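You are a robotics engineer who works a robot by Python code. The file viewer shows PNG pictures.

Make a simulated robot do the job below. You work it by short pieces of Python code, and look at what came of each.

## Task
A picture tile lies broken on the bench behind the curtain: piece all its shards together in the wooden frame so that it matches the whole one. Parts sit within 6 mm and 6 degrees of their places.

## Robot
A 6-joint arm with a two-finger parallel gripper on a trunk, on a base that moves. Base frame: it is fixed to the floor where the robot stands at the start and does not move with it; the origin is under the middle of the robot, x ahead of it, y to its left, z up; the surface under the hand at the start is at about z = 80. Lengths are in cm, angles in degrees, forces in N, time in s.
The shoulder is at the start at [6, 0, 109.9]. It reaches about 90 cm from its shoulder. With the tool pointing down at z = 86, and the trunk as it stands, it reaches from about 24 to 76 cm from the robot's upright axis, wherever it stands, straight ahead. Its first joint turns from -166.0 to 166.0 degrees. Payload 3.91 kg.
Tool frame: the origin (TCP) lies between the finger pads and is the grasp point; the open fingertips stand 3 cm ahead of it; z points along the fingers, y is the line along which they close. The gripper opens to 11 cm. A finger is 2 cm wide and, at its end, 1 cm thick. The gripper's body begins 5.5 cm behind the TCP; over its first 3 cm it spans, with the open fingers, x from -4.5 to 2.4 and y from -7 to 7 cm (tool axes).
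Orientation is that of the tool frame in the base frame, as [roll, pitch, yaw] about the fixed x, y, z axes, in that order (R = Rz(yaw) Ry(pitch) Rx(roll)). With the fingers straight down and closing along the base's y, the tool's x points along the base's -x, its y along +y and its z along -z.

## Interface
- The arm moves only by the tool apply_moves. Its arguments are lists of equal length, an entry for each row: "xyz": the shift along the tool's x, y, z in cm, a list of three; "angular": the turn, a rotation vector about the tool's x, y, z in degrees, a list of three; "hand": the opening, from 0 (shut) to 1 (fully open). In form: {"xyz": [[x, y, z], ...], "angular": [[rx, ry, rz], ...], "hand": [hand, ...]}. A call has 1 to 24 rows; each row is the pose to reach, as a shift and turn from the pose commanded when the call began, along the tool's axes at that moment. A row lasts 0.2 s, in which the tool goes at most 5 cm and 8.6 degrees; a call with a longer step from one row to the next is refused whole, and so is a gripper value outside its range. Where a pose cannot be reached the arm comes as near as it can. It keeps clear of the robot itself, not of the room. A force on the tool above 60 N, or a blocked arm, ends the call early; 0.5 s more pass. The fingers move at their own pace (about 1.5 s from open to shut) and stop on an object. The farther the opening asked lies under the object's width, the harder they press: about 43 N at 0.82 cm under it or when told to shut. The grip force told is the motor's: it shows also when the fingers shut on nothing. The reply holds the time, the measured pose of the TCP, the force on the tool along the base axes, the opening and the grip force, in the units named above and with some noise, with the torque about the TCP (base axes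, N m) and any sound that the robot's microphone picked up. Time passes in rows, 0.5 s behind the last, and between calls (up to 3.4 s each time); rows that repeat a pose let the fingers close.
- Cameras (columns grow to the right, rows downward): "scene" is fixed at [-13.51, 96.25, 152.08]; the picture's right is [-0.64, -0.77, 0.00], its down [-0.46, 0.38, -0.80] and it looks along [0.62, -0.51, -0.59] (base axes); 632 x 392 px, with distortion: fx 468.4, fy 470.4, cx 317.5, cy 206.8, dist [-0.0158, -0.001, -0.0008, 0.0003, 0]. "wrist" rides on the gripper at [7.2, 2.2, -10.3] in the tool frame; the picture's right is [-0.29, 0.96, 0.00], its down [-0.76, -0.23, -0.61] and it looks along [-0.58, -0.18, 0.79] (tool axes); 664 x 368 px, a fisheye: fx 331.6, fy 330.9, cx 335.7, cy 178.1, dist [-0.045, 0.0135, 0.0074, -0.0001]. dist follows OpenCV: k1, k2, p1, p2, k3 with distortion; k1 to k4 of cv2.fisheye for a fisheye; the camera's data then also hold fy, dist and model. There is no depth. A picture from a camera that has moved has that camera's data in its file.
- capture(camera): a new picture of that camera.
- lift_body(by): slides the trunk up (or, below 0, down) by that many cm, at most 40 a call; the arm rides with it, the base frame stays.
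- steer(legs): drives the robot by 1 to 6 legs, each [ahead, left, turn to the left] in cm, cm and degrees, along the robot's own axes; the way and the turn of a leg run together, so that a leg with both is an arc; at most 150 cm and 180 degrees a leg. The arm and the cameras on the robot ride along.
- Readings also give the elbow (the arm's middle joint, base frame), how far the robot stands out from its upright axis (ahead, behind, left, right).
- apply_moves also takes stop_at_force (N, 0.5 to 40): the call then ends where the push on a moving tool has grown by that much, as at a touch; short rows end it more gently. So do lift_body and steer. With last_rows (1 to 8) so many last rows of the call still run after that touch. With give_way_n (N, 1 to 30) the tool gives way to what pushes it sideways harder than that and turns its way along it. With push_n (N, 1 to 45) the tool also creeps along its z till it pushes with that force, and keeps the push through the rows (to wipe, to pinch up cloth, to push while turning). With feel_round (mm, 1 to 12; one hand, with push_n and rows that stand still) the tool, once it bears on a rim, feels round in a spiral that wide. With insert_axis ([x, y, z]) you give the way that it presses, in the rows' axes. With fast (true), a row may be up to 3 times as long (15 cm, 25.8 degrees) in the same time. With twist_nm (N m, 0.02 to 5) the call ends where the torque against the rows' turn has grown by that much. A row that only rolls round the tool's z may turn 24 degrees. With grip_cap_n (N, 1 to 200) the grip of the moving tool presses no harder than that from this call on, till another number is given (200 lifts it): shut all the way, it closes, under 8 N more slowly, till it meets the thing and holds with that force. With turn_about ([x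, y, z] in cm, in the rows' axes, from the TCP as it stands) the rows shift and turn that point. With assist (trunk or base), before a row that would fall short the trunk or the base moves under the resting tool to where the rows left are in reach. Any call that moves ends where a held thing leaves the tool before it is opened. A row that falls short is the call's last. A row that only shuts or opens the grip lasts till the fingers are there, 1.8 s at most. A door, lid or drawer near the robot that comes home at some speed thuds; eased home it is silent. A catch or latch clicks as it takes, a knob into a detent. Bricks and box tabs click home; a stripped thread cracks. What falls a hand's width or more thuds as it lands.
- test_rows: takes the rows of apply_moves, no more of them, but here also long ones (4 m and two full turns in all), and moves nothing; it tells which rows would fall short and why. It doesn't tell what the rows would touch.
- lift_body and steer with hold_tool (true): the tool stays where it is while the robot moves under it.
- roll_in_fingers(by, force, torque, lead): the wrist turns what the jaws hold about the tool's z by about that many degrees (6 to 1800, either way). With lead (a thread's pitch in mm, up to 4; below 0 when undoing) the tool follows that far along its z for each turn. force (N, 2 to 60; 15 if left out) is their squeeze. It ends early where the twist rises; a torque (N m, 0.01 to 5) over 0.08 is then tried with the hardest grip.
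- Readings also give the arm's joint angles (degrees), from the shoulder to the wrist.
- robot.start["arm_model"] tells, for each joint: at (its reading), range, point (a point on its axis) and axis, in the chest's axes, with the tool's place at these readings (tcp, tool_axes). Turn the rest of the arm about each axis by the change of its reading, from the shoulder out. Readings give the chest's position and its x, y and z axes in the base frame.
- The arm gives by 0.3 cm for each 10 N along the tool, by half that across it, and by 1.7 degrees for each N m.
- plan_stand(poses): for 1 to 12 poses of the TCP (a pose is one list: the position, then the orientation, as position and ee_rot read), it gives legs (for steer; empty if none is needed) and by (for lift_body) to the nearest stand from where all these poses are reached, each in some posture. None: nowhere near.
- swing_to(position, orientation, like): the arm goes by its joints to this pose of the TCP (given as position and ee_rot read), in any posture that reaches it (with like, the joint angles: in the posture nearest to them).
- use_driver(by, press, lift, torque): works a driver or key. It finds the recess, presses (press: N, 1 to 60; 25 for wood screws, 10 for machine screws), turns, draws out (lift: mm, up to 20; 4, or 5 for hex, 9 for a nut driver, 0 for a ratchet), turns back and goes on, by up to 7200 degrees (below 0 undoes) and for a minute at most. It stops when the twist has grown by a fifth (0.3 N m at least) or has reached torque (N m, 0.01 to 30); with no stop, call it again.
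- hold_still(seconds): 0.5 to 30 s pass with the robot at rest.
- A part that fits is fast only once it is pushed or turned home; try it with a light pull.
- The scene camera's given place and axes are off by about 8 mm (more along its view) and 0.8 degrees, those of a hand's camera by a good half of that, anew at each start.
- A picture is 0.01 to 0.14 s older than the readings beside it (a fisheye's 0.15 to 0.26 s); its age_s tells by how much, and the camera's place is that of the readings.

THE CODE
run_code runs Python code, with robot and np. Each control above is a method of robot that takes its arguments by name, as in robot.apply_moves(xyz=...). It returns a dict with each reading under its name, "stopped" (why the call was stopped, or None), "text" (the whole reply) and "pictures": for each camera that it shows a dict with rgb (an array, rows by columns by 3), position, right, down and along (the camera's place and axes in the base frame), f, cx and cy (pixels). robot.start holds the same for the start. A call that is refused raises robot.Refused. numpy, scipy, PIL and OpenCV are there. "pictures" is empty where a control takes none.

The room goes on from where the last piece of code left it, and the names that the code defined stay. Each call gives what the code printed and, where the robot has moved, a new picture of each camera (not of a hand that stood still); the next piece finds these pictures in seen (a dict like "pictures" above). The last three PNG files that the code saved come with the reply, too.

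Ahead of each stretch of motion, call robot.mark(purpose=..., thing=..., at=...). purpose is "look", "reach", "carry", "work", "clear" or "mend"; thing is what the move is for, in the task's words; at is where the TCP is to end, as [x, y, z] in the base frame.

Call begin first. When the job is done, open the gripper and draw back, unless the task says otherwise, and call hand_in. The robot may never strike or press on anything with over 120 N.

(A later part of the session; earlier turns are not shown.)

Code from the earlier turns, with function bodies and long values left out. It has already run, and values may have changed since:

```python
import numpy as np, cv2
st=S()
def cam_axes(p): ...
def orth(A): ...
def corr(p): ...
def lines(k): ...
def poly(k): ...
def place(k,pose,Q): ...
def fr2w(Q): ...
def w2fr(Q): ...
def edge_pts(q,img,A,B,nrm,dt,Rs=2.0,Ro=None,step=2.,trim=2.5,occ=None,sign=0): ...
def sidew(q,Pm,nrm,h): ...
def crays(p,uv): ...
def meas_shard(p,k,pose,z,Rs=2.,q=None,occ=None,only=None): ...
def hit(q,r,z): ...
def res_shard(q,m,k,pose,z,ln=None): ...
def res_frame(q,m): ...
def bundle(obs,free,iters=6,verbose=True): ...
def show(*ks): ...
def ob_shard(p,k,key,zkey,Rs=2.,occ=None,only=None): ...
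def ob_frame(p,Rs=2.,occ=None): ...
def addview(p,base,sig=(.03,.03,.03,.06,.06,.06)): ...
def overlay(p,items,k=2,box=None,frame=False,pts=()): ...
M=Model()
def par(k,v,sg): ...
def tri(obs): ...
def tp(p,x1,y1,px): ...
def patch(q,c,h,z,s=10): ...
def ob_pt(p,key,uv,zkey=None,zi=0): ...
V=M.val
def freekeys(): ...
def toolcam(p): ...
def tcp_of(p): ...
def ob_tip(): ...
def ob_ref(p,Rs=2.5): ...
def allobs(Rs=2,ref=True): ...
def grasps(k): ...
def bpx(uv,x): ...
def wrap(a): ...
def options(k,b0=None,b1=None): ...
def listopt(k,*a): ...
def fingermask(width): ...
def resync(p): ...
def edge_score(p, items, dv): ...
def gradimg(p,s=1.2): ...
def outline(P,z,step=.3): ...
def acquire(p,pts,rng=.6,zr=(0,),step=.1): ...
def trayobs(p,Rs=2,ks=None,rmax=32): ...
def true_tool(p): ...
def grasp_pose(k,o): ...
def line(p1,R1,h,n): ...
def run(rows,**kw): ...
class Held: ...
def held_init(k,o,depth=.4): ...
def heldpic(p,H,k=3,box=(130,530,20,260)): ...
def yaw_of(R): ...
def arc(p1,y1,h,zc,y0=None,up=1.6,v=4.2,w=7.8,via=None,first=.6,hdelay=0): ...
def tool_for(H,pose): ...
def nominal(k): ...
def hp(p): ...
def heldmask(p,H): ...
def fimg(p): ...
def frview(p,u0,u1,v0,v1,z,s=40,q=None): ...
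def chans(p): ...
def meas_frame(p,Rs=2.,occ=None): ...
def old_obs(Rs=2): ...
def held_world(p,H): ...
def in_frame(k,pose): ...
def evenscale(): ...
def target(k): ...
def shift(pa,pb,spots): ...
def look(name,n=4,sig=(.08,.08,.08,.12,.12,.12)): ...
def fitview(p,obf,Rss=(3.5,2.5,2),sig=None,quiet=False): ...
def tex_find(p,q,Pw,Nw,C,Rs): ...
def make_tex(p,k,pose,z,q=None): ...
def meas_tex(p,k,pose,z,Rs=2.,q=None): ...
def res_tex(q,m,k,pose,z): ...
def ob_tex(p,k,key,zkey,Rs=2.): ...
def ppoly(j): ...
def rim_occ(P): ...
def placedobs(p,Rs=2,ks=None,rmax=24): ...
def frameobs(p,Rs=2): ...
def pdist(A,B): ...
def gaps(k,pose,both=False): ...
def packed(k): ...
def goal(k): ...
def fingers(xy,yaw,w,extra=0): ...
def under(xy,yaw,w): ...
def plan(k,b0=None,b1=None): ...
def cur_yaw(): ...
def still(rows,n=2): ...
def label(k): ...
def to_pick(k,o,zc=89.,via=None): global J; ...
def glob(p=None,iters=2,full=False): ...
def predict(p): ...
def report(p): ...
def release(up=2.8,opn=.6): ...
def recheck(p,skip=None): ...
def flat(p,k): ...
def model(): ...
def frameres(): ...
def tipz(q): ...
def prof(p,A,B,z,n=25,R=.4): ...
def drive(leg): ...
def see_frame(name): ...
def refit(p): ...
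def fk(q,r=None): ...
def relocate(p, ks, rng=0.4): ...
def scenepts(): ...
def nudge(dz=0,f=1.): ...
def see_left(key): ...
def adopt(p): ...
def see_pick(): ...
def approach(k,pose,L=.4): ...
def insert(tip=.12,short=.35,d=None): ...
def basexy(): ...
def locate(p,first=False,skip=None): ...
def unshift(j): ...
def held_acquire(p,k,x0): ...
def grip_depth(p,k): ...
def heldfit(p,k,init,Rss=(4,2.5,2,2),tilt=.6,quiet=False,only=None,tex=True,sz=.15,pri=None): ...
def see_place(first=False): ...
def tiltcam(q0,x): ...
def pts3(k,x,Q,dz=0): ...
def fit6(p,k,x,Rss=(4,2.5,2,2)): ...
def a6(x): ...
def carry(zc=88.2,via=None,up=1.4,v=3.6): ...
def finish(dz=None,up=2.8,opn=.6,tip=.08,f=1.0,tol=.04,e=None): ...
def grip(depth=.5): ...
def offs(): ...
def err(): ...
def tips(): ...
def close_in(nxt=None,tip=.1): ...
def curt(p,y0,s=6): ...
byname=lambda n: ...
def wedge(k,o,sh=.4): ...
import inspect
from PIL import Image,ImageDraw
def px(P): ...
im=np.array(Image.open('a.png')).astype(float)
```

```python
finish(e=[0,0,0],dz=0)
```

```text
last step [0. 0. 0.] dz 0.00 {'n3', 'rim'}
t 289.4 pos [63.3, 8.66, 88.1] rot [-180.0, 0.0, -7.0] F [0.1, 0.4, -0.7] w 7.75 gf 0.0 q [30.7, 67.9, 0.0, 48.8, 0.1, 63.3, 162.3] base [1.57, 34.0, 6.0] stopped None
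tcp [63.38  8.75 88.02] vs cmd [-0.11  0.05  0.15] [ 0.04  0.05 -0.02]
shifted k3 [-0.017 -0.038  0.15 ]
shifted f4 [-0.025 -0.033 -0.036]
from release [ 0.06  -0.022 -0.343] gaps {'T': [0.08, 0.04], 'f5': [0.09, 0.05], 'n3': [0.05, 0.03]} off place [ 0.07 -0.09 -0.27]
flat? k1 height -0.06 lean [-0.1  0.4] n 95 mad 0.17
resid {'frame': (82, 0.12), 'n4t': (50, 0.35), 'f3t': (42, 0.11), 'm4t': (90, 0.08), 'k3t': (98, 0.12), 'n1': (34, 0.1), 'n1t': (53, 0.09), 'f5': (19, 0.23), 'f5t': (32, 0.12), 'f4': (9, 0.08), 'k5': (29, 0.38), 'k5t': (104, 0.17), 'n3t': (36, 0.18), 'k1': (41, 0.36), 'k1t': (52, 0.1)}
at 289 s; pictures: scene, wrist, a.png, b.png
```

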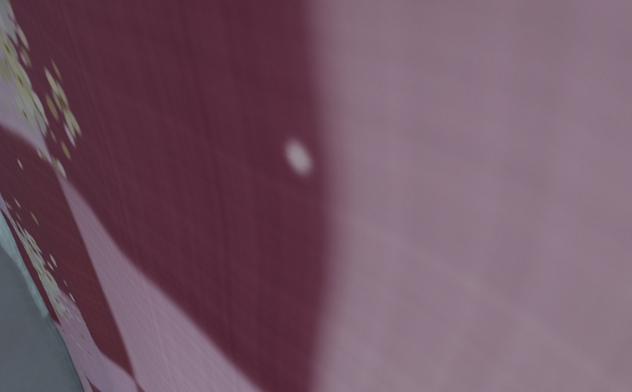

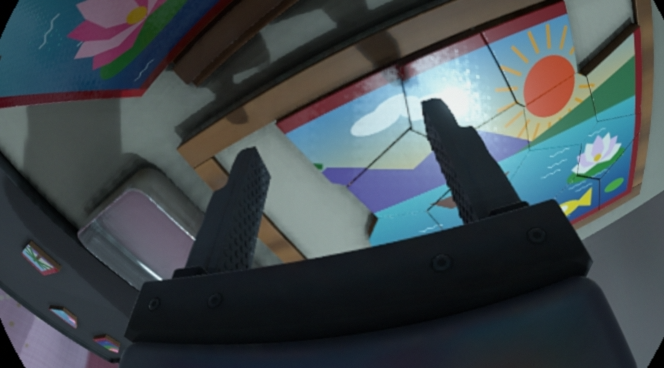

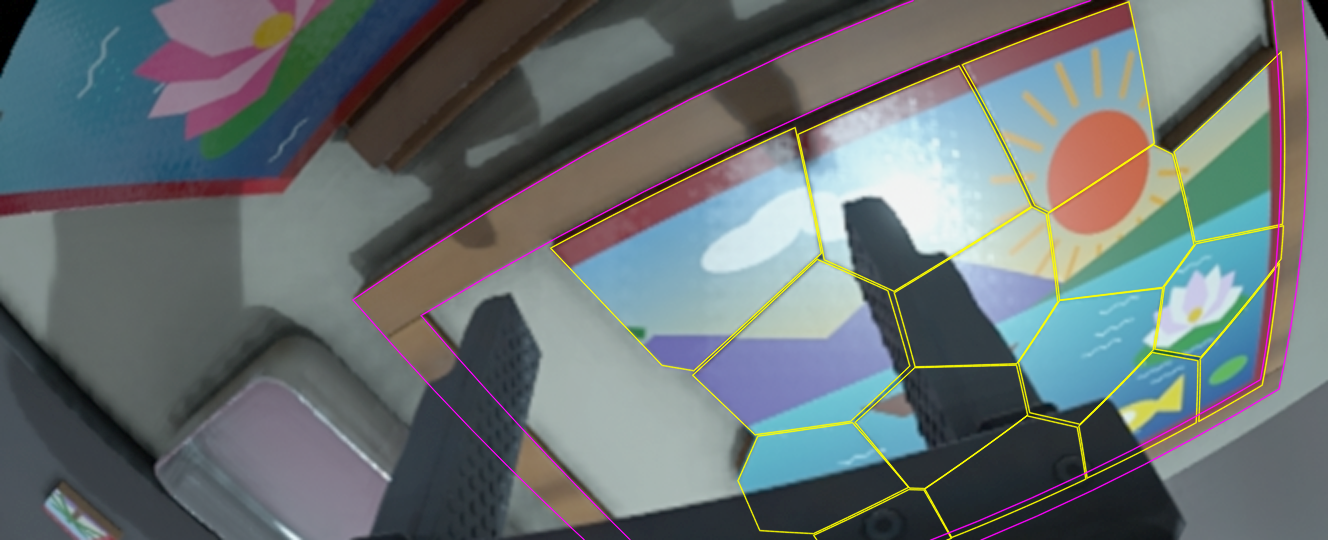

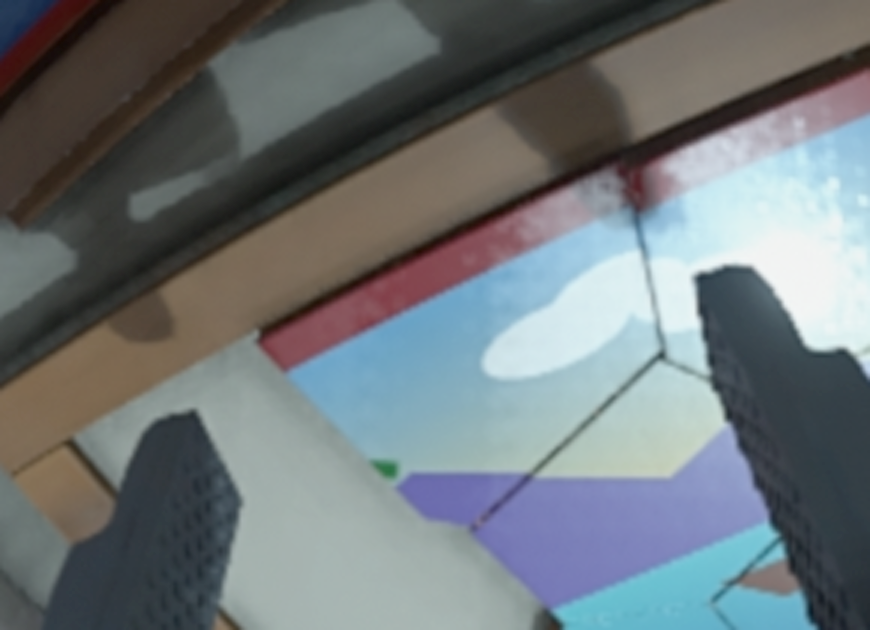

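```python
b=basexy()+19*np.array([-np.sin(np.radians(6)),np.cos(np.radians(6))]);print(b)
for k in('f1','m2','n2','k4'):
    print(k);_=plan(k,b,b)
print('f2');_=plan('f2',b,basexy()+[.5,-5])
```

```text
[ 5.6912342  53.22126101]
f1
0 f5 cost 0.50 w 7.0 off -0.5 al 0 yaw 154 -> -164 q6 -129 -> 125 r 68.3 63.8 turn 341+318 clear 1.8 [['f5'], ['rim']]
1 f5 cost 0.50 w 7.0 off -0.5 al 0 yaw -26 -> 16 q6 51 -> -55 r 68.3 63.8 turn 161+42 clear 1.8 [['rim'], ['f5']]
2 m2 cost 0.92 w 5.7 off 0.9 al 0 yaw 38 -> 80 q6 -14 -> -119 r 67.6 65.2 turn 225+42 clear 0.7 [[], ['k1']]
3 m2 cost 0.92 w 5.7 off 0.9 al 0 yaw -142 -> -100 q6 166 -> 61 r 67.6 65.2 turn 45+42 clear 0.7 [['k1'], []]
4 k4 cost 0.96 w 5.7 off -1.0 al 0 yaw -116 -> -74 q6 139 -> 34 r 67.3 64.9 turn 71+42 clear 2.0 [[], ['f4']]
5 k4 cost 0.96 w 5.7 off -1.0 al 0 yaw 64 -> 106 q6 -41 -> -146 r 67.3 64.9 turn 251+42 clear 2.0 [['f4'], []]
6 L cost 1.19 w 7.0 off -0.0 al 11 yaw -37 -> 5 q6 61 -> -44 r 68.4 64.3 turn 150+42 clear 1.8 [['rim'], ['f5']]
7 L cost 1.19 w 7.0 off -0.0 al 11 yaw 143 -> -175 q6 -119 -> 136 r 68.4 64.3 turn 330+318 clear 1.8 [['f5'], ['rim']]
approach (array([-0.02093438,  0.39945181]), np.float64(0.3402531064819243))
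m2
0 n2 cost 0.54 w 6.2 off -0.5 al 0 yaw 118 -> 118 q6 -97 -> -158 r 47.4 59.7 turn 305+0 clear 3.6 [[], ['rim']]
1 n2 cost 0.54 w 6.2 off -0.5 al 0 yaw -62 -> -62 q6 83 -> 22 r 47.4 59.7 turn 125+0 clear 3.6 [['rim'], []]
2 f1 cost 0.95 w 6.5 off 0.9 al 0 yaw -100 -> -100 q6 122 -> 60 r 46.5 58.8 turn 87+0 clear 2.5 [[], ['rim']]
3 f1 cost 0.95 w 6.5 off 0.9 al 0 yaw 80 -> 80 q6 -58 -> -120 r 46.5 58.8 turn 267+0 clear 2.5 [['rim'], []]
4 L cost 1.04 w 5.3 off 0.0 al 9 yaw 5 -> 5 q6 15 -> -46 r 46.6 60.2 turn 192+0 clear 6.6 [['rim'], ['f4']]
5 L cost 1.04 w 5.3 off 0.0 al 9 yaw 185 -> -175 q6 -165 -> 134 r 46.6 60.2 turn 372+360 clear 6.6 [['f4'], ['rim']]
6 f4 cost 1.15 w 5.3 off 0.1 al 9 yaw 176 -> -184 q6 -156 -> 143 r 46.8 60.2 turn 363+360 clear 6.0 [['f4'], ['rim']]
7 f4 cost 1.15 w 5.3 off 0.1 al 9 yaw -4 -> -4 q6 24 -> -37 r 46.8 60.2 turn 183+0 clear 6.0 [['rim'], ['f4']]
approach (array([0.02093438, 0.39945181]), np.float64(0.4614700885747922))
n2
0 m1 cost 0.18 w 6.8 off 0.0 al 1 yaw 8 -> -174 q6 15 -> 129 r 36.7 57.6 turn 195+182 clear 5.6 [['m1'], ['rim']]
1 m1 cost 0.18 w 6.8 off 0.0 al 1 yaw 188 -> 6 q6 -165 -> -51 r 36.7 57.6 turn 375+182 clear 5.6 [['rim'], ['m1']]
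2 L cost 0.24 w 6.8 off 0.1 al 1 yaw 187 -> 5 q6 -165 -> -50 r 36.8 57.5 turn 374+182 clear 5.5 [['rim'], ['m1']]
3 L cost 0.24 w 6.8 off 0.1 al 1 yaw 7 -> -175 q6 15 -> 130 r 36.8 57.5 turn 194+182 clear 5.5 [['m1'], ['rim']]
4 B cost 1.09 w 5.5 off 1.1 al 0 yaw -83 -> 95 q6 107 -> -141 r 36.7 58.8 turn 104+178 clear 3.0 [['rim'], ['f4']]
5 B cost 1.09 w 5.5 off 1.1 al 0 yaw 97 -> -85 q6 -73 -> 39 r 36.7 58.8 turn 284+182 clear 3.0 [['f4'], ['rim']]
6 m2 cost 2.01 w 5.8 off -1.5 al 0 yaw 120 -> -62 q6 -95 -> 16 r 37.1 59.0 turn 307+182 clear 2.4 [['f4'], ['m1', 'rim']]
7 m2 cost 2.01 w 5.8 off -1.5 al 0 yaw -60 -> 118 q6 85 -> -164 r 37.1 59.0 turn 127+178 clear 2.4 [['m1', 'rim'], ['f4']]
approach (array([-0.1815962 ,  0.35640261]), np.float64(0.38252557043286295))
k4
0 k1 cost 0.89 w 5.4 off 0.0 al 8 yaw -85 -> -167 q6 85 -> 132 r 56.4 67.5 turn 102+82 clear 9.0 [['k1'], ['rim']]
1 k1 cost 0.89 w 5.4 off 0.0 al 8 yaw 95 -> 13 q6 -95 -> -48 r 56.4 67.5 turn 282+82 clear 9.0 [['rim'], ['k1']]
2 L cost 0.90 w 5.4 off -0.0 al 8 yaw 88 -> 5 q6 -87 -> -40 r 56.6 67.6 turn 275+82 clear 9.0 [['rim'], ['k1']]
3 L cost 0.90 w 5.4 off -0.0 al 8 yaw -92 -> -175 q6 93 -> 140 r 56.6 67.6 turn 95+82 clear 9.0 [['k1'], ['rim']]
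4 f1 cost 1.23 w 5.9 off 0.0 al 11 yaw -171 -> 106 q6 172 -> -141 r 56.4 67.6 turn 16+278 clear 9.0 [[], ['rim']]
5 f1 cost 1.23 w 5.9 off 0.0 al 11 yaw 9 -> -74 q6 -8 -> 39 r 56.4 67.6 turn 196+82 clear 9.0 [['rim'], []]
6 T cost 1.23 w 5.9 off 0.0 al 11 yaw -2 -> -85 q6 3 -> 50 r 56.4 67.5 turn 185+82 clear 9.0 [['rim'], []]
7 T cost 1.23 w 5.9 off 0.0 al 11 yaw 178 -> 95 q6 -177 -> -130 r 56.4 67.5 turn 365+82 clear 9.0 [[], ['rim']]
approach (array([-0.08316468,  0.39125904]), np.float64(0.5159979140881679))
f2
0 R cost 0.17 w 6.6 off 0.0 al 1 yaw -80 -> -175 q6 97 -> 140 r 66.8 67.9 turn 107+95 clear 4.8 [['rim'], ['k5']]
1 R cost 0.17 w 6.6 off 0.0 al 1 yaw 100 -> 5 q6 -83 -> -40 r 66.8 67.9 turn 287+95 clear 4.8 [['k5'], ['rim']]
2 k5 cost 0.18 w 6.6 off 0.0 al 1 yaw 99 -> 4 q6 -82 -> -39 r 66.8 67.9 turn 286+95 clear 4.8 [['k5'], ['n1', 'rim']]
3 k5 cost 0.18 w 6.6 off 0.0 al 1 yaw -81 -> -176 q6 98 -> 141 r 66.8 67.9 turn 106+95 clear 4.8 [['n1', 'rim'], ['k5']]
4 n1 cost 1.87 w 5.3 off -1.9 al 0 yaw -152 -> 113 q6 169 -> -147 r 64.7 66.4 turn 35+265 clear 1.6 [['n1'], ['k5', 'rim']]
5 n1 cost 1.87 w 5.3 off -1.9 al 0 yaw 28 -> -67 q6 -11 -> 33 r 64.7 66.4 turn 215+95 clear 1.6 [['k5', 'rim'], ['n1']]
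6 T cost 2.02 w 5.3 off 2.0 al 0 yaw 10 -> -85 q6 7 -> 51 r 64.5 66.2 turn 197+95 clear 1.1 [['k5', 'rim'], ['m4', 'n1']]
7 T cost 2.02 w 5.3 off 2.0 al 0 yaw 190 -> 95 q6 -173 -> -129 r 64.5 66.2 turn 377+95 clear 1.1 [['m4', 'n1'], ['k5', 'rim']]
approach (array([ 0.34641016, -0.2       ]), np.float64(0.23882949740848858))
at 289 s; pictures: none, as the robot has not moved
```

```python
robot.mark(purpose='reach',thing=label('f1'),at=[68.0,80.0,84.0])
drive([0,19,0]);print(st.p,basexy())
O=plan('f1')
```

```text
t 291.0 pos [61.41, 27.43, 87.98] rot [-180.0, -0.1, -7.0] F [-0.2, -0.1, -0.3] w 7.75 gf 0.1 q [30.7, 68.0, 0.0, 48.5, 0.0, 63.4, 162.3] base [-0.54, 52.73, 6.2] stopped None
[-0.24, 52.45, 109.89] [68.1, 29.6, 29.6, 37.5]
standoff 31.7
[61.37985257 27.63815234 87.9754453 ] [ 5.677275 53.07475 ]
0 f5 cost 0.50 w 7.0 off -0.5 al 0 yaw 154 -> -164 q6 -129 -> 126 r 68.3 63.7 turn 341+318 clear 1.8 [['f5'], ['rim']]
1 f5 cost 0.50 w 7.0 off -0.5 al 0 yaw -26 -> 16 q6 51 -> -54 r 68.3 63.7 turn 161+42 clear 1.8 [['rim'], ['f5']]
2 m2 cost 0.92 w 5.7 off 0.9 al 0 yaw 38 -> 80 q6 -14 -> -119 r 67.6 65.1 turn 224+42 clear 0.7 [[], ['k1']]
3 m2 cost 0.92 w 5.7 off 0.9 al 0 yaw -142 -> -100 q6 166 -> 61 r 67.6 65.1 turn 44+42 clear 0.7 [['k1'], []]
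4 k4 cost 0.96 w 5.7 off -1.0 al 0 yaw -116 -> -74 q6 139 -> 34 r 67.4 64.8 turn 71+42 clear 2.0 [[], ['f4']]
5 k4 cost 0.96 w 5.7 off -1.0 al 0 yaw 64 -> 106 q6 -41 -> -146 r 67.4 64.8 turn 251+42 clear 2.0 [['f4'], []]
6 L cost 1.19 w 7.0 off -0.0 al 11 yaw -37 -> 5 q6 61 -> -43 r 68.5 64.2 turn 150+42 clear 1.8 [['rim'], ['f5']]
7 L cost 1.19 w 7.0 off -0.0 al 11 yaw 143 -> -175 q6 -119 -> 137 r 68.5 64.2 turn 330+318 clear 1.8 [['f5'], ['rim']]
approach (array([-0.02093438,  0.39945181]), np.float64(0.3402531064819243))
at 291 s; pictures: scene, wrist
```

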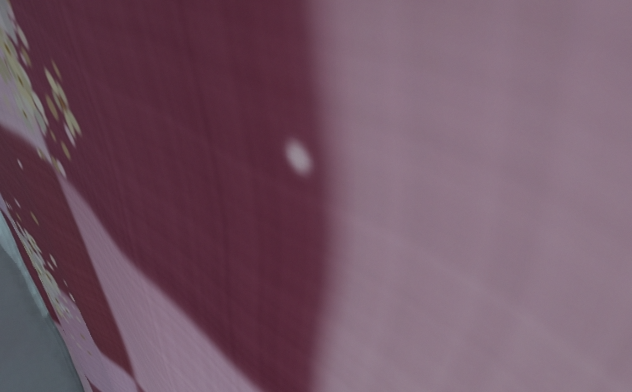

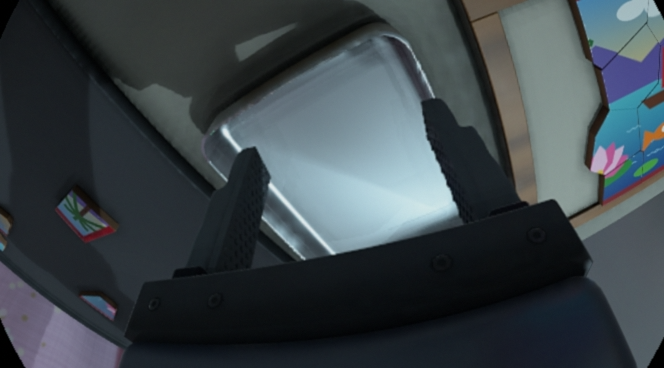

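```python
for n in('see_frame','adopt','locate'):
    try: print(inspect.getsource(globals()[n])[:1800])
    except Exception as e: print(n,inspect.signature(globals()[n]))
p=see_frame('stand4')
print(V[('base',st.base)],V[('base',st.base-1)])
```

```text
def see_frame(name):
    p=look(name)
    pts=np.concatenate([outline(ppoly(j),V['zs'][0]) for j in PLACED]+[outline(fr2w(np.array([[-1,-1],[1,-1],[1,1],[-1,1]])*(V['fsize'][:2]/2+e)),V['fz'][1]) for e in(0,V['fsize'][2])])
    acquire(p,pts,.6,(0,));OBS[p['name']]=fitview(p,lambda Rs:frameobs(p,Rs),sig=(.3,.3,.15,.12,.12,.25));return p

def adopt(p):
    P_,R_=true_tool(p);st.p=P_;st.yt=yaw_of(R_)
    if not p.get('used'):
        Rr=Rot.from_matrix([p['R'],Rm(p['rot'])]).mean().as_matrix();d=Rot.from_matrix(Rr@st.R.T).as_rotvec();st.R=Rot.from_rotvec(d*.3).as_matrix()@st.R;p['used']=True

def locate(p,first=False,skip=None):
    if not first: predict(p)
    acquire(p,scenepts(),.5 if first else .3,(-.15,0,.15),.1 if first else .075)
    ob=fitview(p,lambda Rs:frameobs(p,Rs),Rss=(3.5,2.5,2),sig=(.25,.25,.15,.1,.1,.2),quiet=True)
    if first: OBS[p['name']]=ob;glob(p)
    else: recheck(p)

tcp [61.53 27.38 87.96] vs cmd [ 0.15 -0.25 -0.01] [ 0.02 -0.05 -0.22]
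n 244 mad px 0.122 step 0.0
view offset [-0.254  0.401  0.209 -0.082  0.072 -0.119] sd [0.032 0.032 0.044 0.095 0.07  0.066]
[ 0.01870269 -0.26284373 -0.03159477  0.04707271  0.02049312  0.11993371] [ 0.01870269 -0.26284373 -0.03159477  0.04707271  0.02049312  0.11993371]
at 291 s; pictures: none, as the robot has not moved
```

```python
glob(p);adopt(p);print(V[('base',st.base)].round(2),st.p.round(2),V['frame'].round(2))
O=plan('f1');o=[x for x in O if M.lab['f1'][x['e']]=='k4' and abs(x['y0']+116)<3][0]
to_pick('f1',o,zc=88.5)
```

```text
[ 0.02 -0.26 -0.03  0.05  0.02  0.12] [61.46 27.57 88.06] [55.13  1.55  5.1 ]
0 f5 cost 0.50 w 7.0 off -0.5 al 0 yaw 154 -> -164 q6 -129 -> 126 r 68.3 63.7 turn 341+318 clear 1.8 [['f5'], ['rim']]
1 f5 cost 0.50 w 7.0 off -0.5 al 0 yaw -26 -> 16 q6 51 -> -54 r 68.3 63.7 turn 161+42 clear 1.8 [['rim'], ['f5']]
2 m2 cost 0.92 w 5.7 off 0.9 al 0 yaw 38 -> 80 q6 -14 -> -119 r 67.6 65.1 turn 225+42 clear 0.7 [[], ['k1']]
3 m2 cost 0.92 w 5.7 off 0.9 al 0 yaw -142 -> -100 q6 166 -> 61 r 67.6 65.1 turn 45+42 clear 0.7 [['k1'], []]
4 k4 cost 0.96 w 5.7 off -1.0 al 0 yaw -116 -> -74 q6 139 -> 34 r 67.4 64.8 turn 71+42 clear 2.0 [[], ['f4']]
5 k4 cost 0.96 w 5.7 off -1.0 al 0 yaw 64 -> 106 q6 -41 -> -146 r 67.4 64.8 turn 251+42 clear 2.0 [['f4'], []]
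6 L cost 1.19 w 7.0 off -0.0 al 11 yaw -37 -> 5 q6 61 -> -43 r 68.5 64.2 turn 150+42 clear 1.8 [['rim'], ['f5']]
7 L cost 1.19 w 7.0 off -0.0 al 11 yaw 143 -> -175 q6 -119 -> 137 r 68.5 64.2 turn 330+318 clear 1.8 [['f5'], ['rim']]
approach (array([-0.02093438,  0.39945181]), np.float64(0.33620323582949396))
t 295.3 pos [67.5, 80.09, 85.96] rot [179.9, 0.3, 64.4] F [0.5, -0.7, -0.2] w 6.81 gf 0.1 q [-17.6, 81.9, 0.0, 22.7, -0.3, 75.3, 139.4] base [-0.54, 52.73, 6.2] stopped None
tcp [67.5  80.07 85.96] vs cmd [ 0.11 -0.08 -0.24] [-0.33 -0.06  0.01]
shard moved in model [-0.001  0.003 -0.107] edgels 72 view [-0.1   0.1   0.05  0.07  0.26 -0.15] resid {'f1': 0.25, 'f2': 0.18}
to go [0.08 0.1 ] -0.01 z 85.99
at 295 s; pictures: scene, wrist, a.png
```

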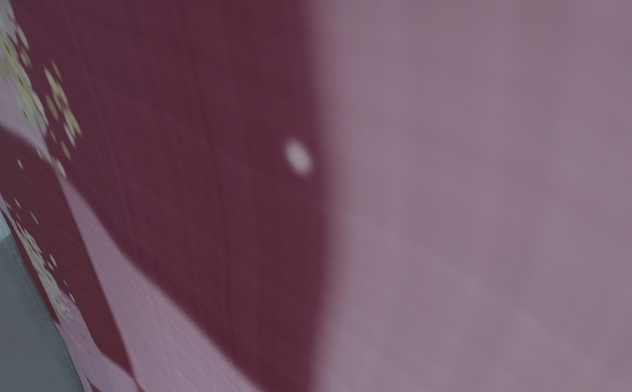

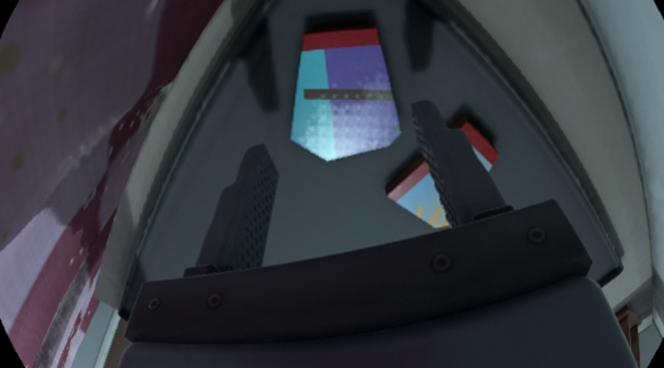

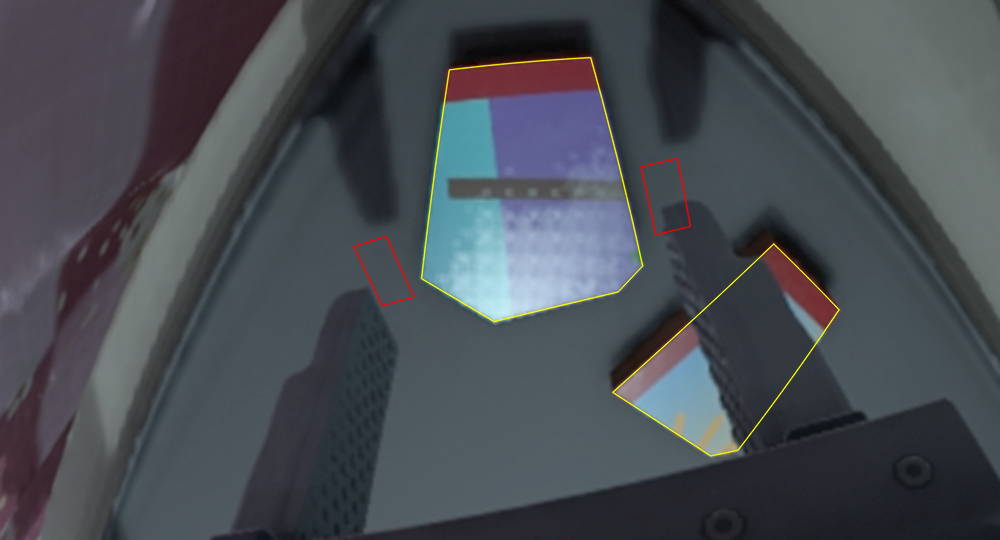

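```python
if grip(.52): carry(via=[-3,0])
```

```text
t 297.1 pos [67.59, 80.03, 83.79] rot [179.9, 0.3, 64.4] F [0.9, -0.7, 0.8] w 5.61 gf 26.1 q [-17.5, 84.4, 0.0, 21.3, -0.2, 74.2, 139.3] base [-0.54, 52.73, 6.2] stopped None
width 5.61 expected 5.68
tcp [67.62 80.02 83.76] vs cmd [ 0.23 -0.13  0.06] [-0.15 -0.02 -0.03]
depth by the tray 0.47 +- 0.05 lean [-0.11  0.16] n 65
held f1 [ -1.25   0.28 -10.74  -2.5   -0.1    0.31] depth 0.50 mad 0.25 tex 66 0.35 {'k4': (22, 0.2), 'L': (11, -0.2), 'm2': (47, 0.1), 'f4': (14, -0.1), 'f5': (33, -0.0), 'k1': (6, -0.5)}
from plan [-0.24 -0.07  0.56  0.02 -0.1   0.31]
t 303.1 pos [56.22, 12.23, 86.31] rot [179.9, -0.1, 105.6] F [0.4, 1.0, -0.9] w 5.57 gf 26.5 q [44.9, 75.9, 0.0, 35.0, 0.1, 69.1, 35.5] base [-0.54, 52.73, 6.2] stopped None
tcp [56.24 12.29 86.31] vs cmd [0.26 0.09 0.01] [ 0.11 -0.03 -0.37]
held f1 [ -1.25   0.27 -10.86  -2.5   -0.09   0.39] depth 0.50 mad 0.31 tex 62 0.33 {'k4': (10, 0.2), 'L': (38, -0.2), 'm2': (45, 0.1), 'f4': (5, -0.0), 'f5': (7, -0.2), 'k1': (5, 0.2)}
since the grip [ 0.   -0.01 -0.12  0.    0.01  0.08]
to goal [-0.293 -0.389  0.433] tips over tops 1.20 bottom over floor 1.71 tilt [0.27 0.02]
gaps now {'L': [-0.26, -0.28], 'f4': [0.62, 0.6], 'f5': [0.34, 0.31], 'k1': [0.19, 0.19]} at goal {'L': [0.08, 0.09], 'f4': [0.13, 0.12], 'f5': [0.03, 0.03], 'k1': [0.19, 0.2]}
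resid {'frame': (112, 0.28), 'k2t': (17, 0.15), 'n5t': (6, 0.48), 'f5t': (33, 0.17), 'f4': (26, 0.24), 'f4t': (15, 0.19), 'm1': (24, 0.23), 'm1t': (50, 0.11), 'k1': (13, 0.22), 'k1t': (16, 0.21)}
at 303 s; pictures: scene, wrist, a.png
```

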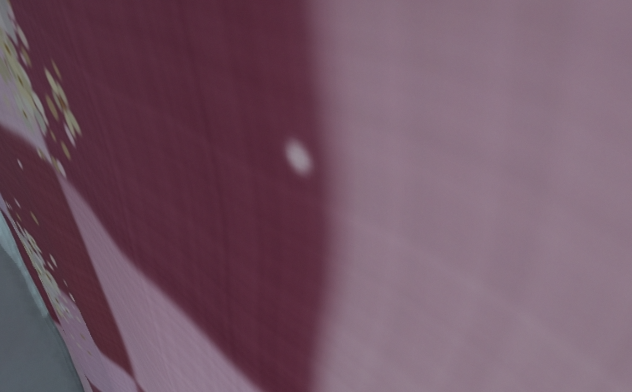

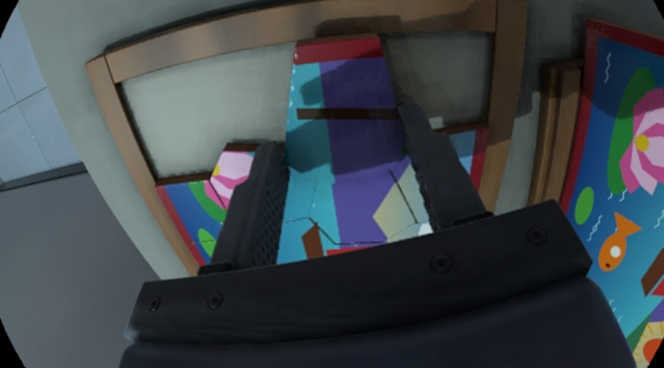

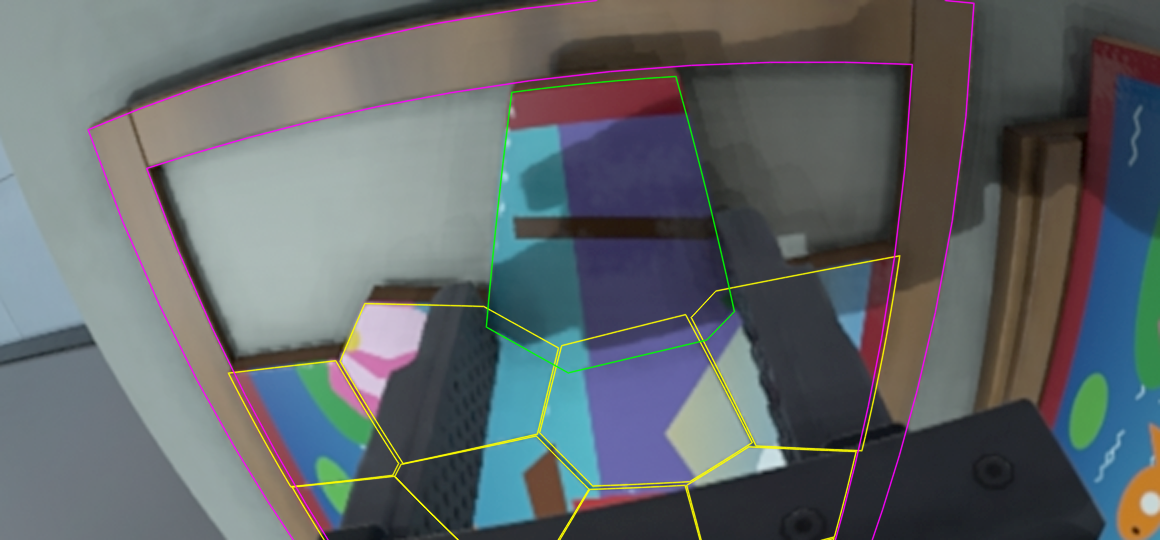

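```python
insert(tip=.16,short=.35)
```

```text
approach [-0.02  0.4 ] clear 0.42 under [[], ['f4']] {'f4'} z 85.16
t 304.7 pos [55.8, 11.85, 85.3] rot [180.0, -0.2, 106.1] F [-0.3, -0.1, -1.1] w 5.57 gf 26.4 q [45.4, 76.8, 0.0, 34.9, 0.1, 68.3, 34.5] base [-0.54, 52.73, 6.2] stopped None
tcp [55.84 11.93 85.3 ] vs cmd [-0.16 -0.    0.14] [ 0.2   0.06 -0.14]
to goal [ 0.089 -0.031 -0.021] tips over tops 0.21 bottom over floor 0.72 tilt [0.36 0.1 ]
gaps now {'L': [0.05, 0.05], 'f4': [0.1, 0.09], 'f5': [0.09, 0.09], 'k1': [0.28, 0.29]} at goal {'L': [0.09, 0.09], 'f4': [0.13, 0.12], 'f5': [0.03, 0.03], 'k1': [0.19, 0.2]}
resid {'frame': (129, 0.3), 'k2t': (11, 0.07), 'f5t': (30, 0.21), 'f4': (27, 0.27), 'f4t': (12, 0.24), 'm1': (25, 0.19), 'm1t': (50, 0.13), 'k1': (18, 0.17), 'k1t': (13, 0.16)}
came out [-0.08  -0.114  0.048]
at 305 s; pictures: scene, wrist, a.png
```

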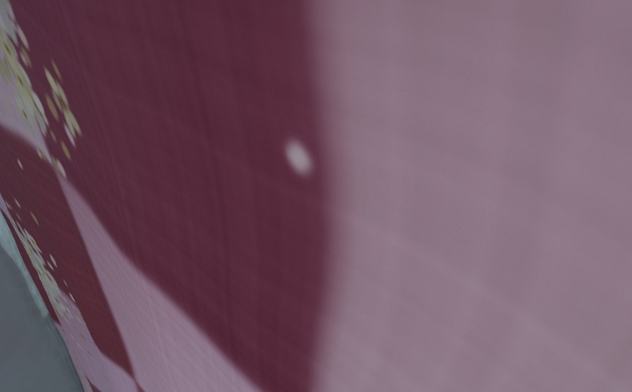

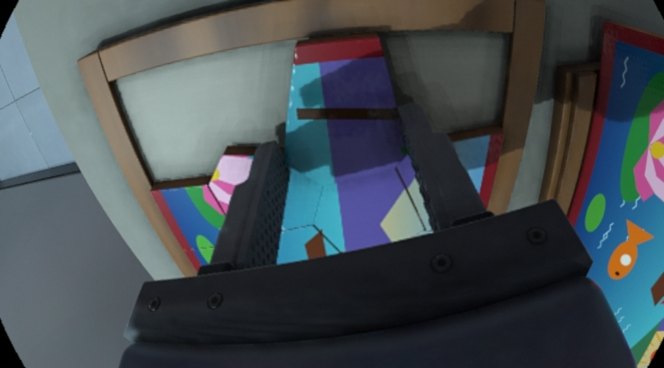

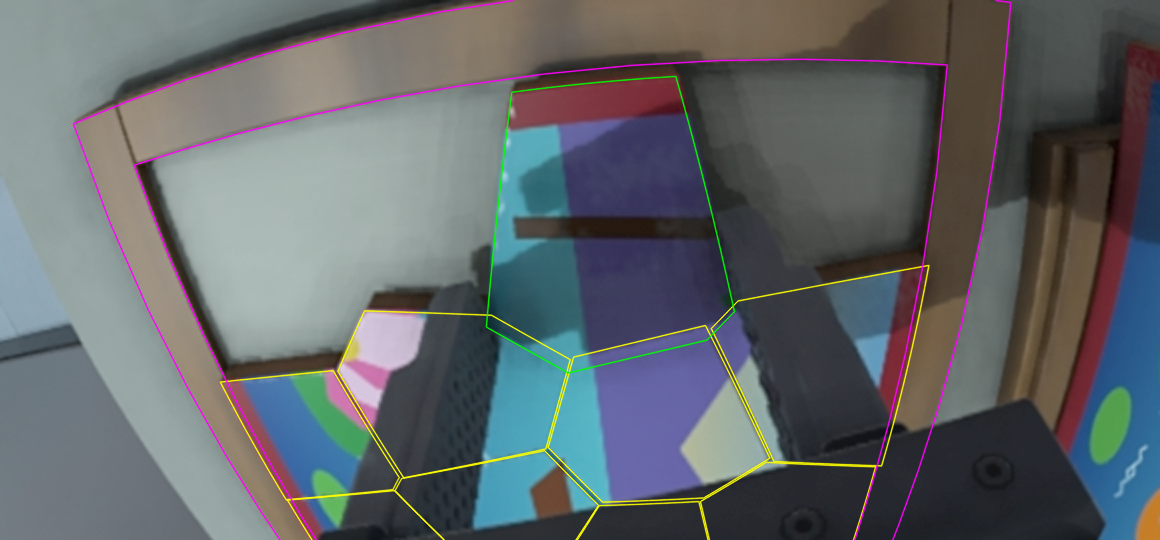

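```python
nudge(dz=-.13)
```

```text
nudge [ 0.089 -0.031  0.   ]
t 305.5 pos [56.01, 11.96, 85.23] rot [180.0, -0.2, 106.1] F [-0.1, -0.4, -1.3] w 5.57 gf 26.2 q [45.4, 77.1, 0.0, 34.5, 0.1, 68.4, 34.5] base [-0.54, 52.73, 6.2] stopped None
tcp [55.96 11.94 85.17] vs cmd [-0.05  0.16  0.09] [ 0.12  0.06 -0.17]
to goal [ 0.007  0.023 -0.027] tips over tops 0.06 bottom over floor 0.57 tilt [0.35 0.13]
gaps now {'L': [0.11, 0.11], 'f4': [0.11, 0.1], 'f5': [0.01, 0.01], 'k1': [0.19, 0.19]} at goal {'L': [0.09, 0.09], 'f4': [0.13, 0.12], 'f5': [0.03, 0.03], 'k1': [0.19, 0.2]}
resid {'frame': (135, 0.34), 'k2t': (11, 0.05), 'f5t': (30, 0.23), 'f4': (29, 0.26), 'f4t': (14, 0.21), 'm1': (25, 0.18), 'm1t': (49, 0.14), 'k1': (21, 0.13), 'k1t': (14, 0.19)}
came out [-0.007 -0.024 -0.017]
at 306 s; pictures: scene, wrist, a.png
```

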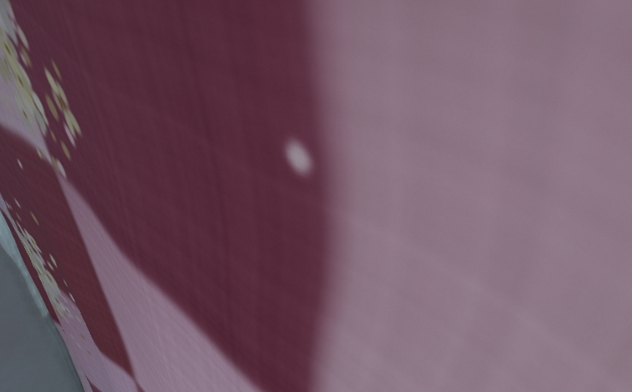

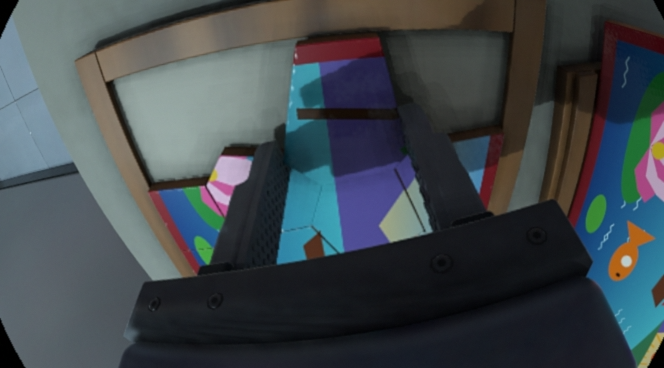

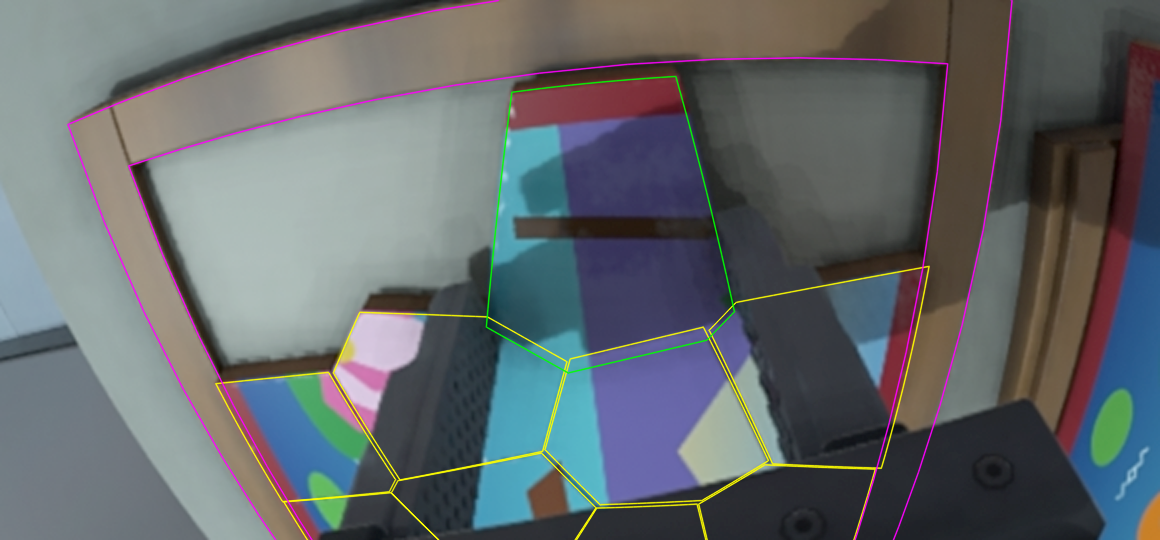

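```python
finish(e=[0,0,0],dz=0);O=plan('m2')
```

```text
last step [0. 0. 0.] dz 0.00 {'f4'}
t 307.3 pos [55.69, 11.86, 88.22] rot [180.0, -0.2, 106.1] F [-0.8, 0.2, 0.2] w 6.18 gf 0.0 q [45.4, 74.4, 0.0, 34.9, 0.1, 70.9, 34.5] base [-0.54, 52.73, 6.2] stopped None
tcp [55.8  11.84 88.11] vs cmd [-0.2   0.08  0.25] [ 0.08  0.07 -0.08]
from release [-0.013  0.046  0.4  ] gaps {'L': [0.05, 0.08], 'f4': [0.13, 0.14], 'f5': [0.05, 0.07], 'k1': [0.22, 0.23]} off place [-0.    0.03  0.48]
flat? f1 height 0.04 lean [ 1.3 -0.1] n 144 mad 0.12
resid {'frame': (122, 0.33), 'k2t': (38, 0.09), 'f3t': (31, 0.09), 'f5t': (37, 0.19), 'f4': (36, 0.2), 'f4t': (18, 0.2), 'm1': (24, 0.23), 'm1t': (46, 0.11), 'n3t': (15, 0.3), 'k1': (19, 0.13), 'k1t': (13, 0.18), 'f1': (79, 0.19), 'f1t': (63, 0.17)}
0 n2 cost 0.54 w 6.2 off -0.5 al 0 yaw 118 -> 118 q6 -97 -> -158 r 47.6 59.7 turn 192+0 clear 3.6 [[], ['f1', 'rim']]
1 n2 cost 0.54 w 6.2 off -0.5 al 0 yaw -62 -> -62 q6 83 -> 22 r 47.6 59.7 turn 12+0 clear 3.6 [['f1', 'rim'], []]
2 f1 cost 0.95 w 6.5 off 0.9 al 0 yaw -100 -> -100 q6 122 -> 60 r 46.8 58.8 turn 26+0 clear 2.5 [['f1'], ['rim']]
3 f1 cost 0.95 w 6.5 off 0.9 al 0 yaw 80 -> 80 q6 -58 -> -120 r 46.8 58.8 turn 154+0 clear 2.5 [['rim'], ['f1']]
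4 L cost 1.04 w 5.3 off 0.0 al 9 yaw 5 -> 5 q6 15 -> -46 r 46.9 60.2 turn 79+0 clear 6.6 [['rim'], ['f4']]
5 L cost 1.04 w 5.3 off 0.0 al 9 yaw 185 -> -175 q6 -165 -> 134 r 46.9 60.2 turn 259+360 clear 6.6 [['f4'], ['rim']]
6 f4 cost 1.15 w 5.3 off 0.1 al 9 yaw 176 -> -184 q6 -156 -> 144 r 47.0 60.1 turn 250+360 clear 6.0 [['f4'], ['rim']]
7 f4 cost 1.15 w 5.3 off 0.1 al 9 yaw -4 -> -4 q6 24 -> -36 r 47.0 60.1 turn 70+0 clear 6.0 [['rim'], ['f4']]
approach (array([-0.26765224,  0.29725793]), np.float64(0.34747144392745355))
at 307 s; pictures: scene, wrist, a.png, b.png
```

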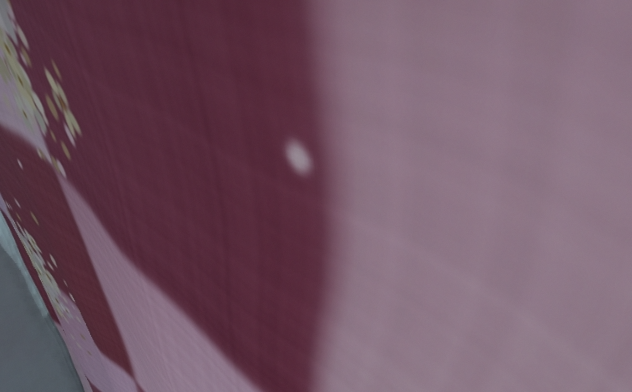

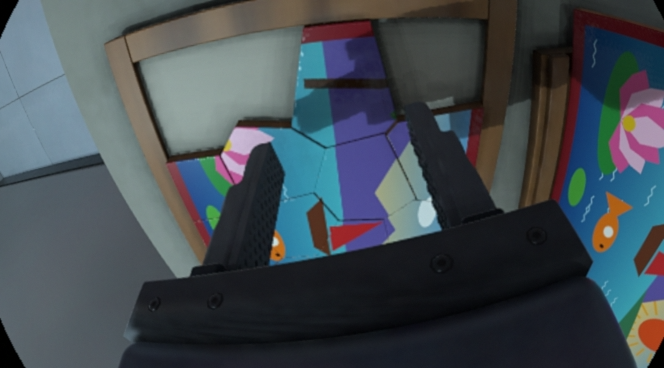

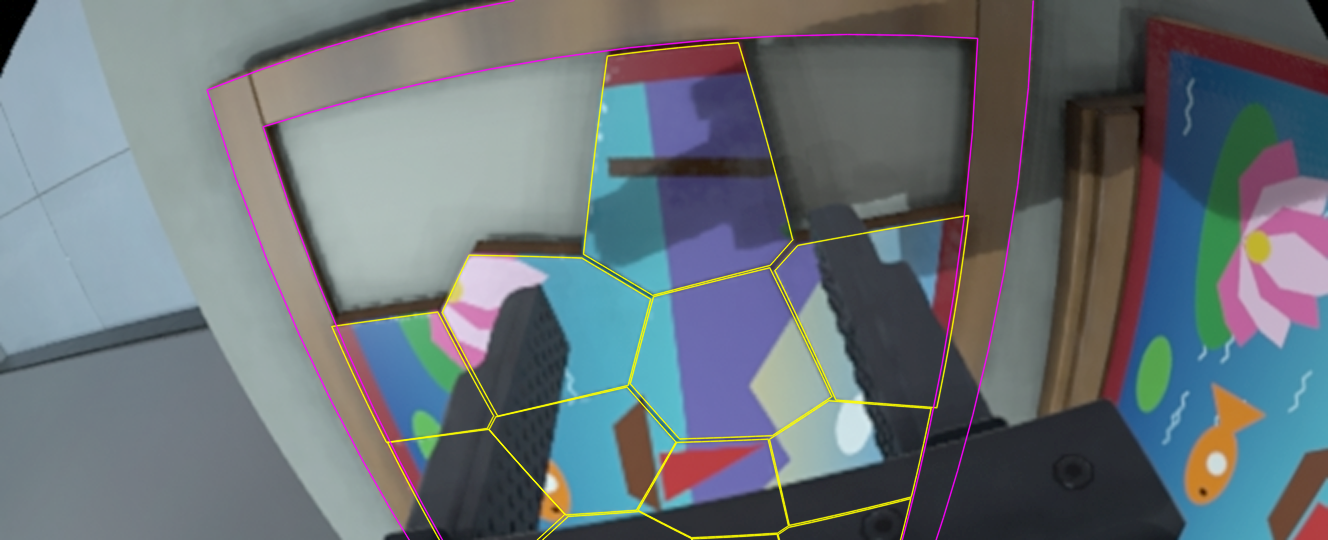

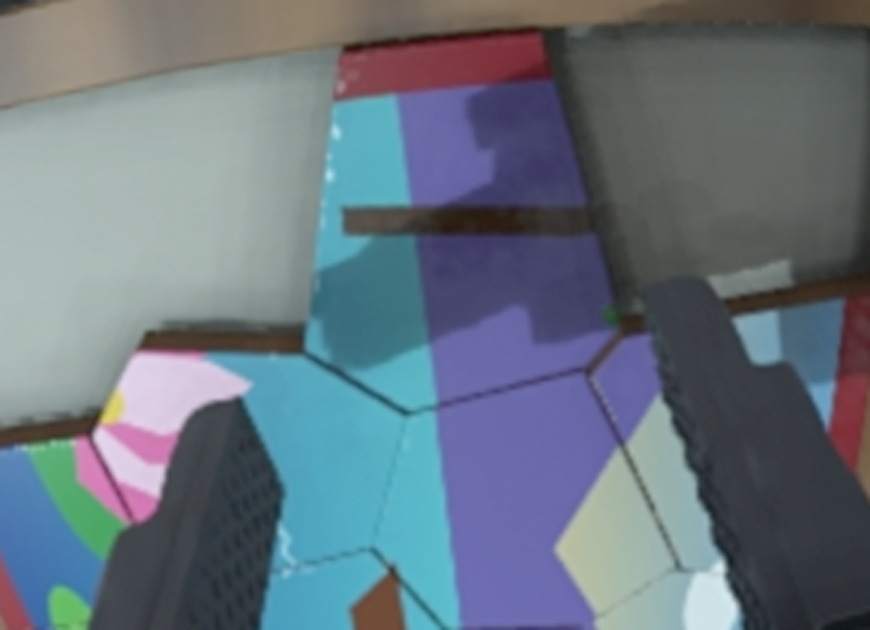

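```python
to_pick('m2',O[1],zc=88.5)
```

```text
t 312.0 pos [49.58, 70.38, 86.08] rot [179.9, 0.2, 118.2] F [0.2, -0.7, -0.4] w 7.27 gf 0.1 q [-15.4, 53.2, 0.0, 85.9, -0.1, 40.7, 83.1] base [-0.54, 52.73, 6.2] stopped None
tcp [49.64 70.33 86.09] vs cmd [-0.27  0.11 -0.11] [-0.08 -0.15 -0.12]
shard moved in model [0.005 0.002 0.028] edgels 72 view [-0.19  0.16  0.06 -0.17 -0.02 -0.24] resid {'f2': 0.18, 'm2': 0.17, 'n2': 0.37}
to go [ 0.46 -0.02] 0.17 z 86.15
at 312 s; pictures: scene, wrist, a.png
```

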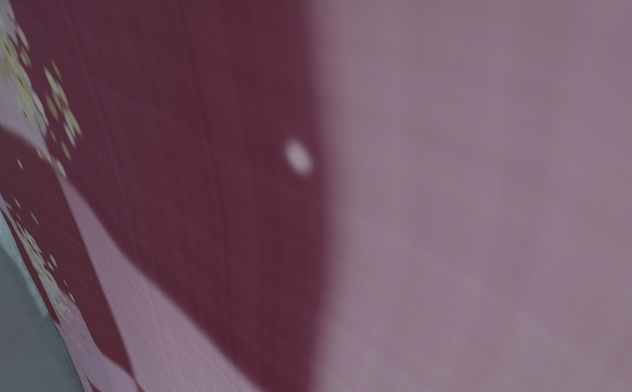

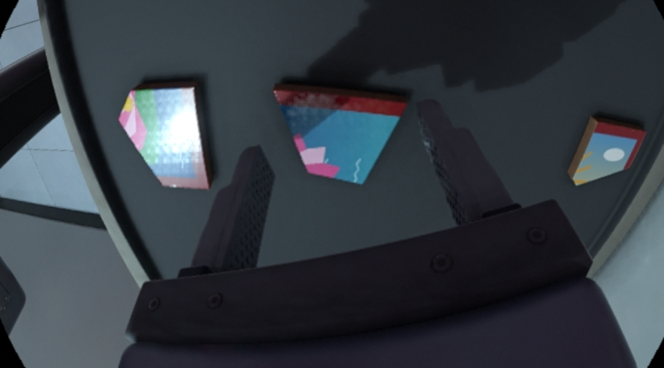

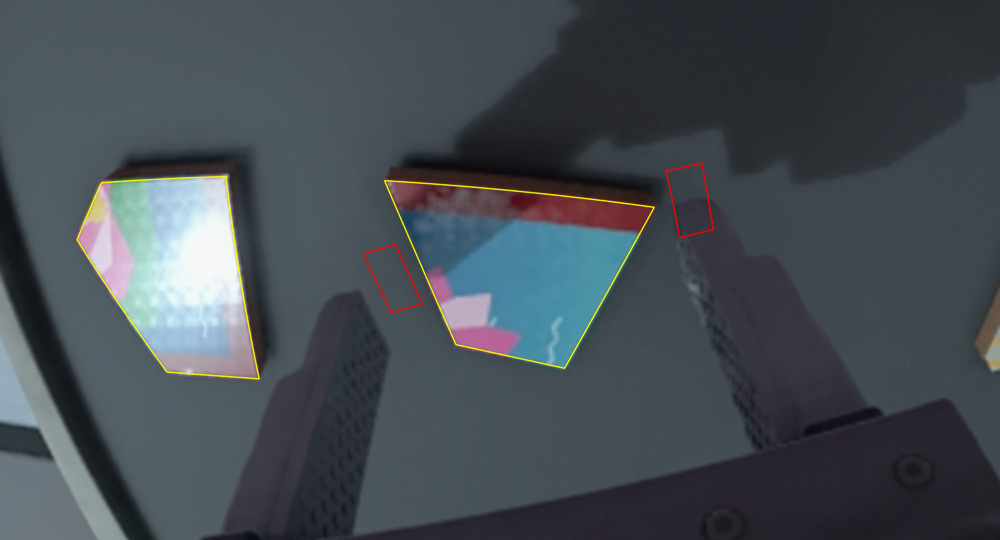

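```python
if grip(.52): carry()
```

```text
t 314.0 pos [50.15, 70.41, 83.75] rot [-179.7, 0.2, 118.9] F [0.2, 0.1, -0.2] w 6.15 gf 25.4 q [-15.2, 57.0, 0.0, 84.0, -0.3, 39.1, 82.6] base [-0.54, 52.73, 6.2] stopped None
width 6.15 expected 6.23
tcp [50.09 70.44 83.64] vs cmd [ 0.18  0.21 -0.07] [-0.29  0.2   0.34]
depth by the tray 0.64 +- 0.02 lean [0.35 0.13] n 238
held m2 [  0.5   -0.86 -23.55  -2.4    0.24   0.01] depth 0.60 mad 0.17 tex 52 0.25 {'f4': (28, 0.1), 'f1': (46, -0.0), 'L': (19, -0.1), 'n2': (18, -0.2)}
from plan [-0.05 -0.06 -0.32 -0.01  0.24  0.01]
t 318.9 pos [51.75, 15.11, 86.41] rot [-179.8, 0.1, 118.8] F [-0.4, 0.1, 0.0] w 6.15 gf 25.4 q [45.4, 67.2, 0.0, 53.8, -0.3, 59.0, 22.0] base [-0.54, 52.73, 6.2] stopped None
tcp [51.74 15.11 86.35] vs cmd [0.42 0.16 0.04] [-0.2   0.19  0.12]
held m2 [  0.48  -0.85 -23.41  -2.37   0.25  -0.01] depth 0.63 mad 0.30 tex 51 0.26 {'f4': (14, -0.1), 'f1': (38, 0.3), 'L': (51, 0.1), 'n2': (17, 0.1)}
since the grip [-0.02  0.01  0.14  0.02  0.01 -0.02]
to goal [-0.263 -0.199 -0.338] tips over tops 1.29 bottom over floor 1.92 tilt [-0.04  0.12]
gaps now {'f4': [0.3, 0.3], 'f1': [-0.15, -0.17], 'L': [-0.0, 0.04]} at goal {'f4': [0.08, 0.07], 'f1': [0.09, 0.04], 'L': [0.19, 0.2]}
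resid {'frame': (80, 0.28), 'k2t': (6, 0.76), 'f5t': (8, 0.09), 'f4t': (36, 0.17), 'm1': (9, 0.16), 'm1t': (6, 0.26), 'f1t': (17, 0.28)}
at 319 s; pictures: scene, wrist, a.png
```

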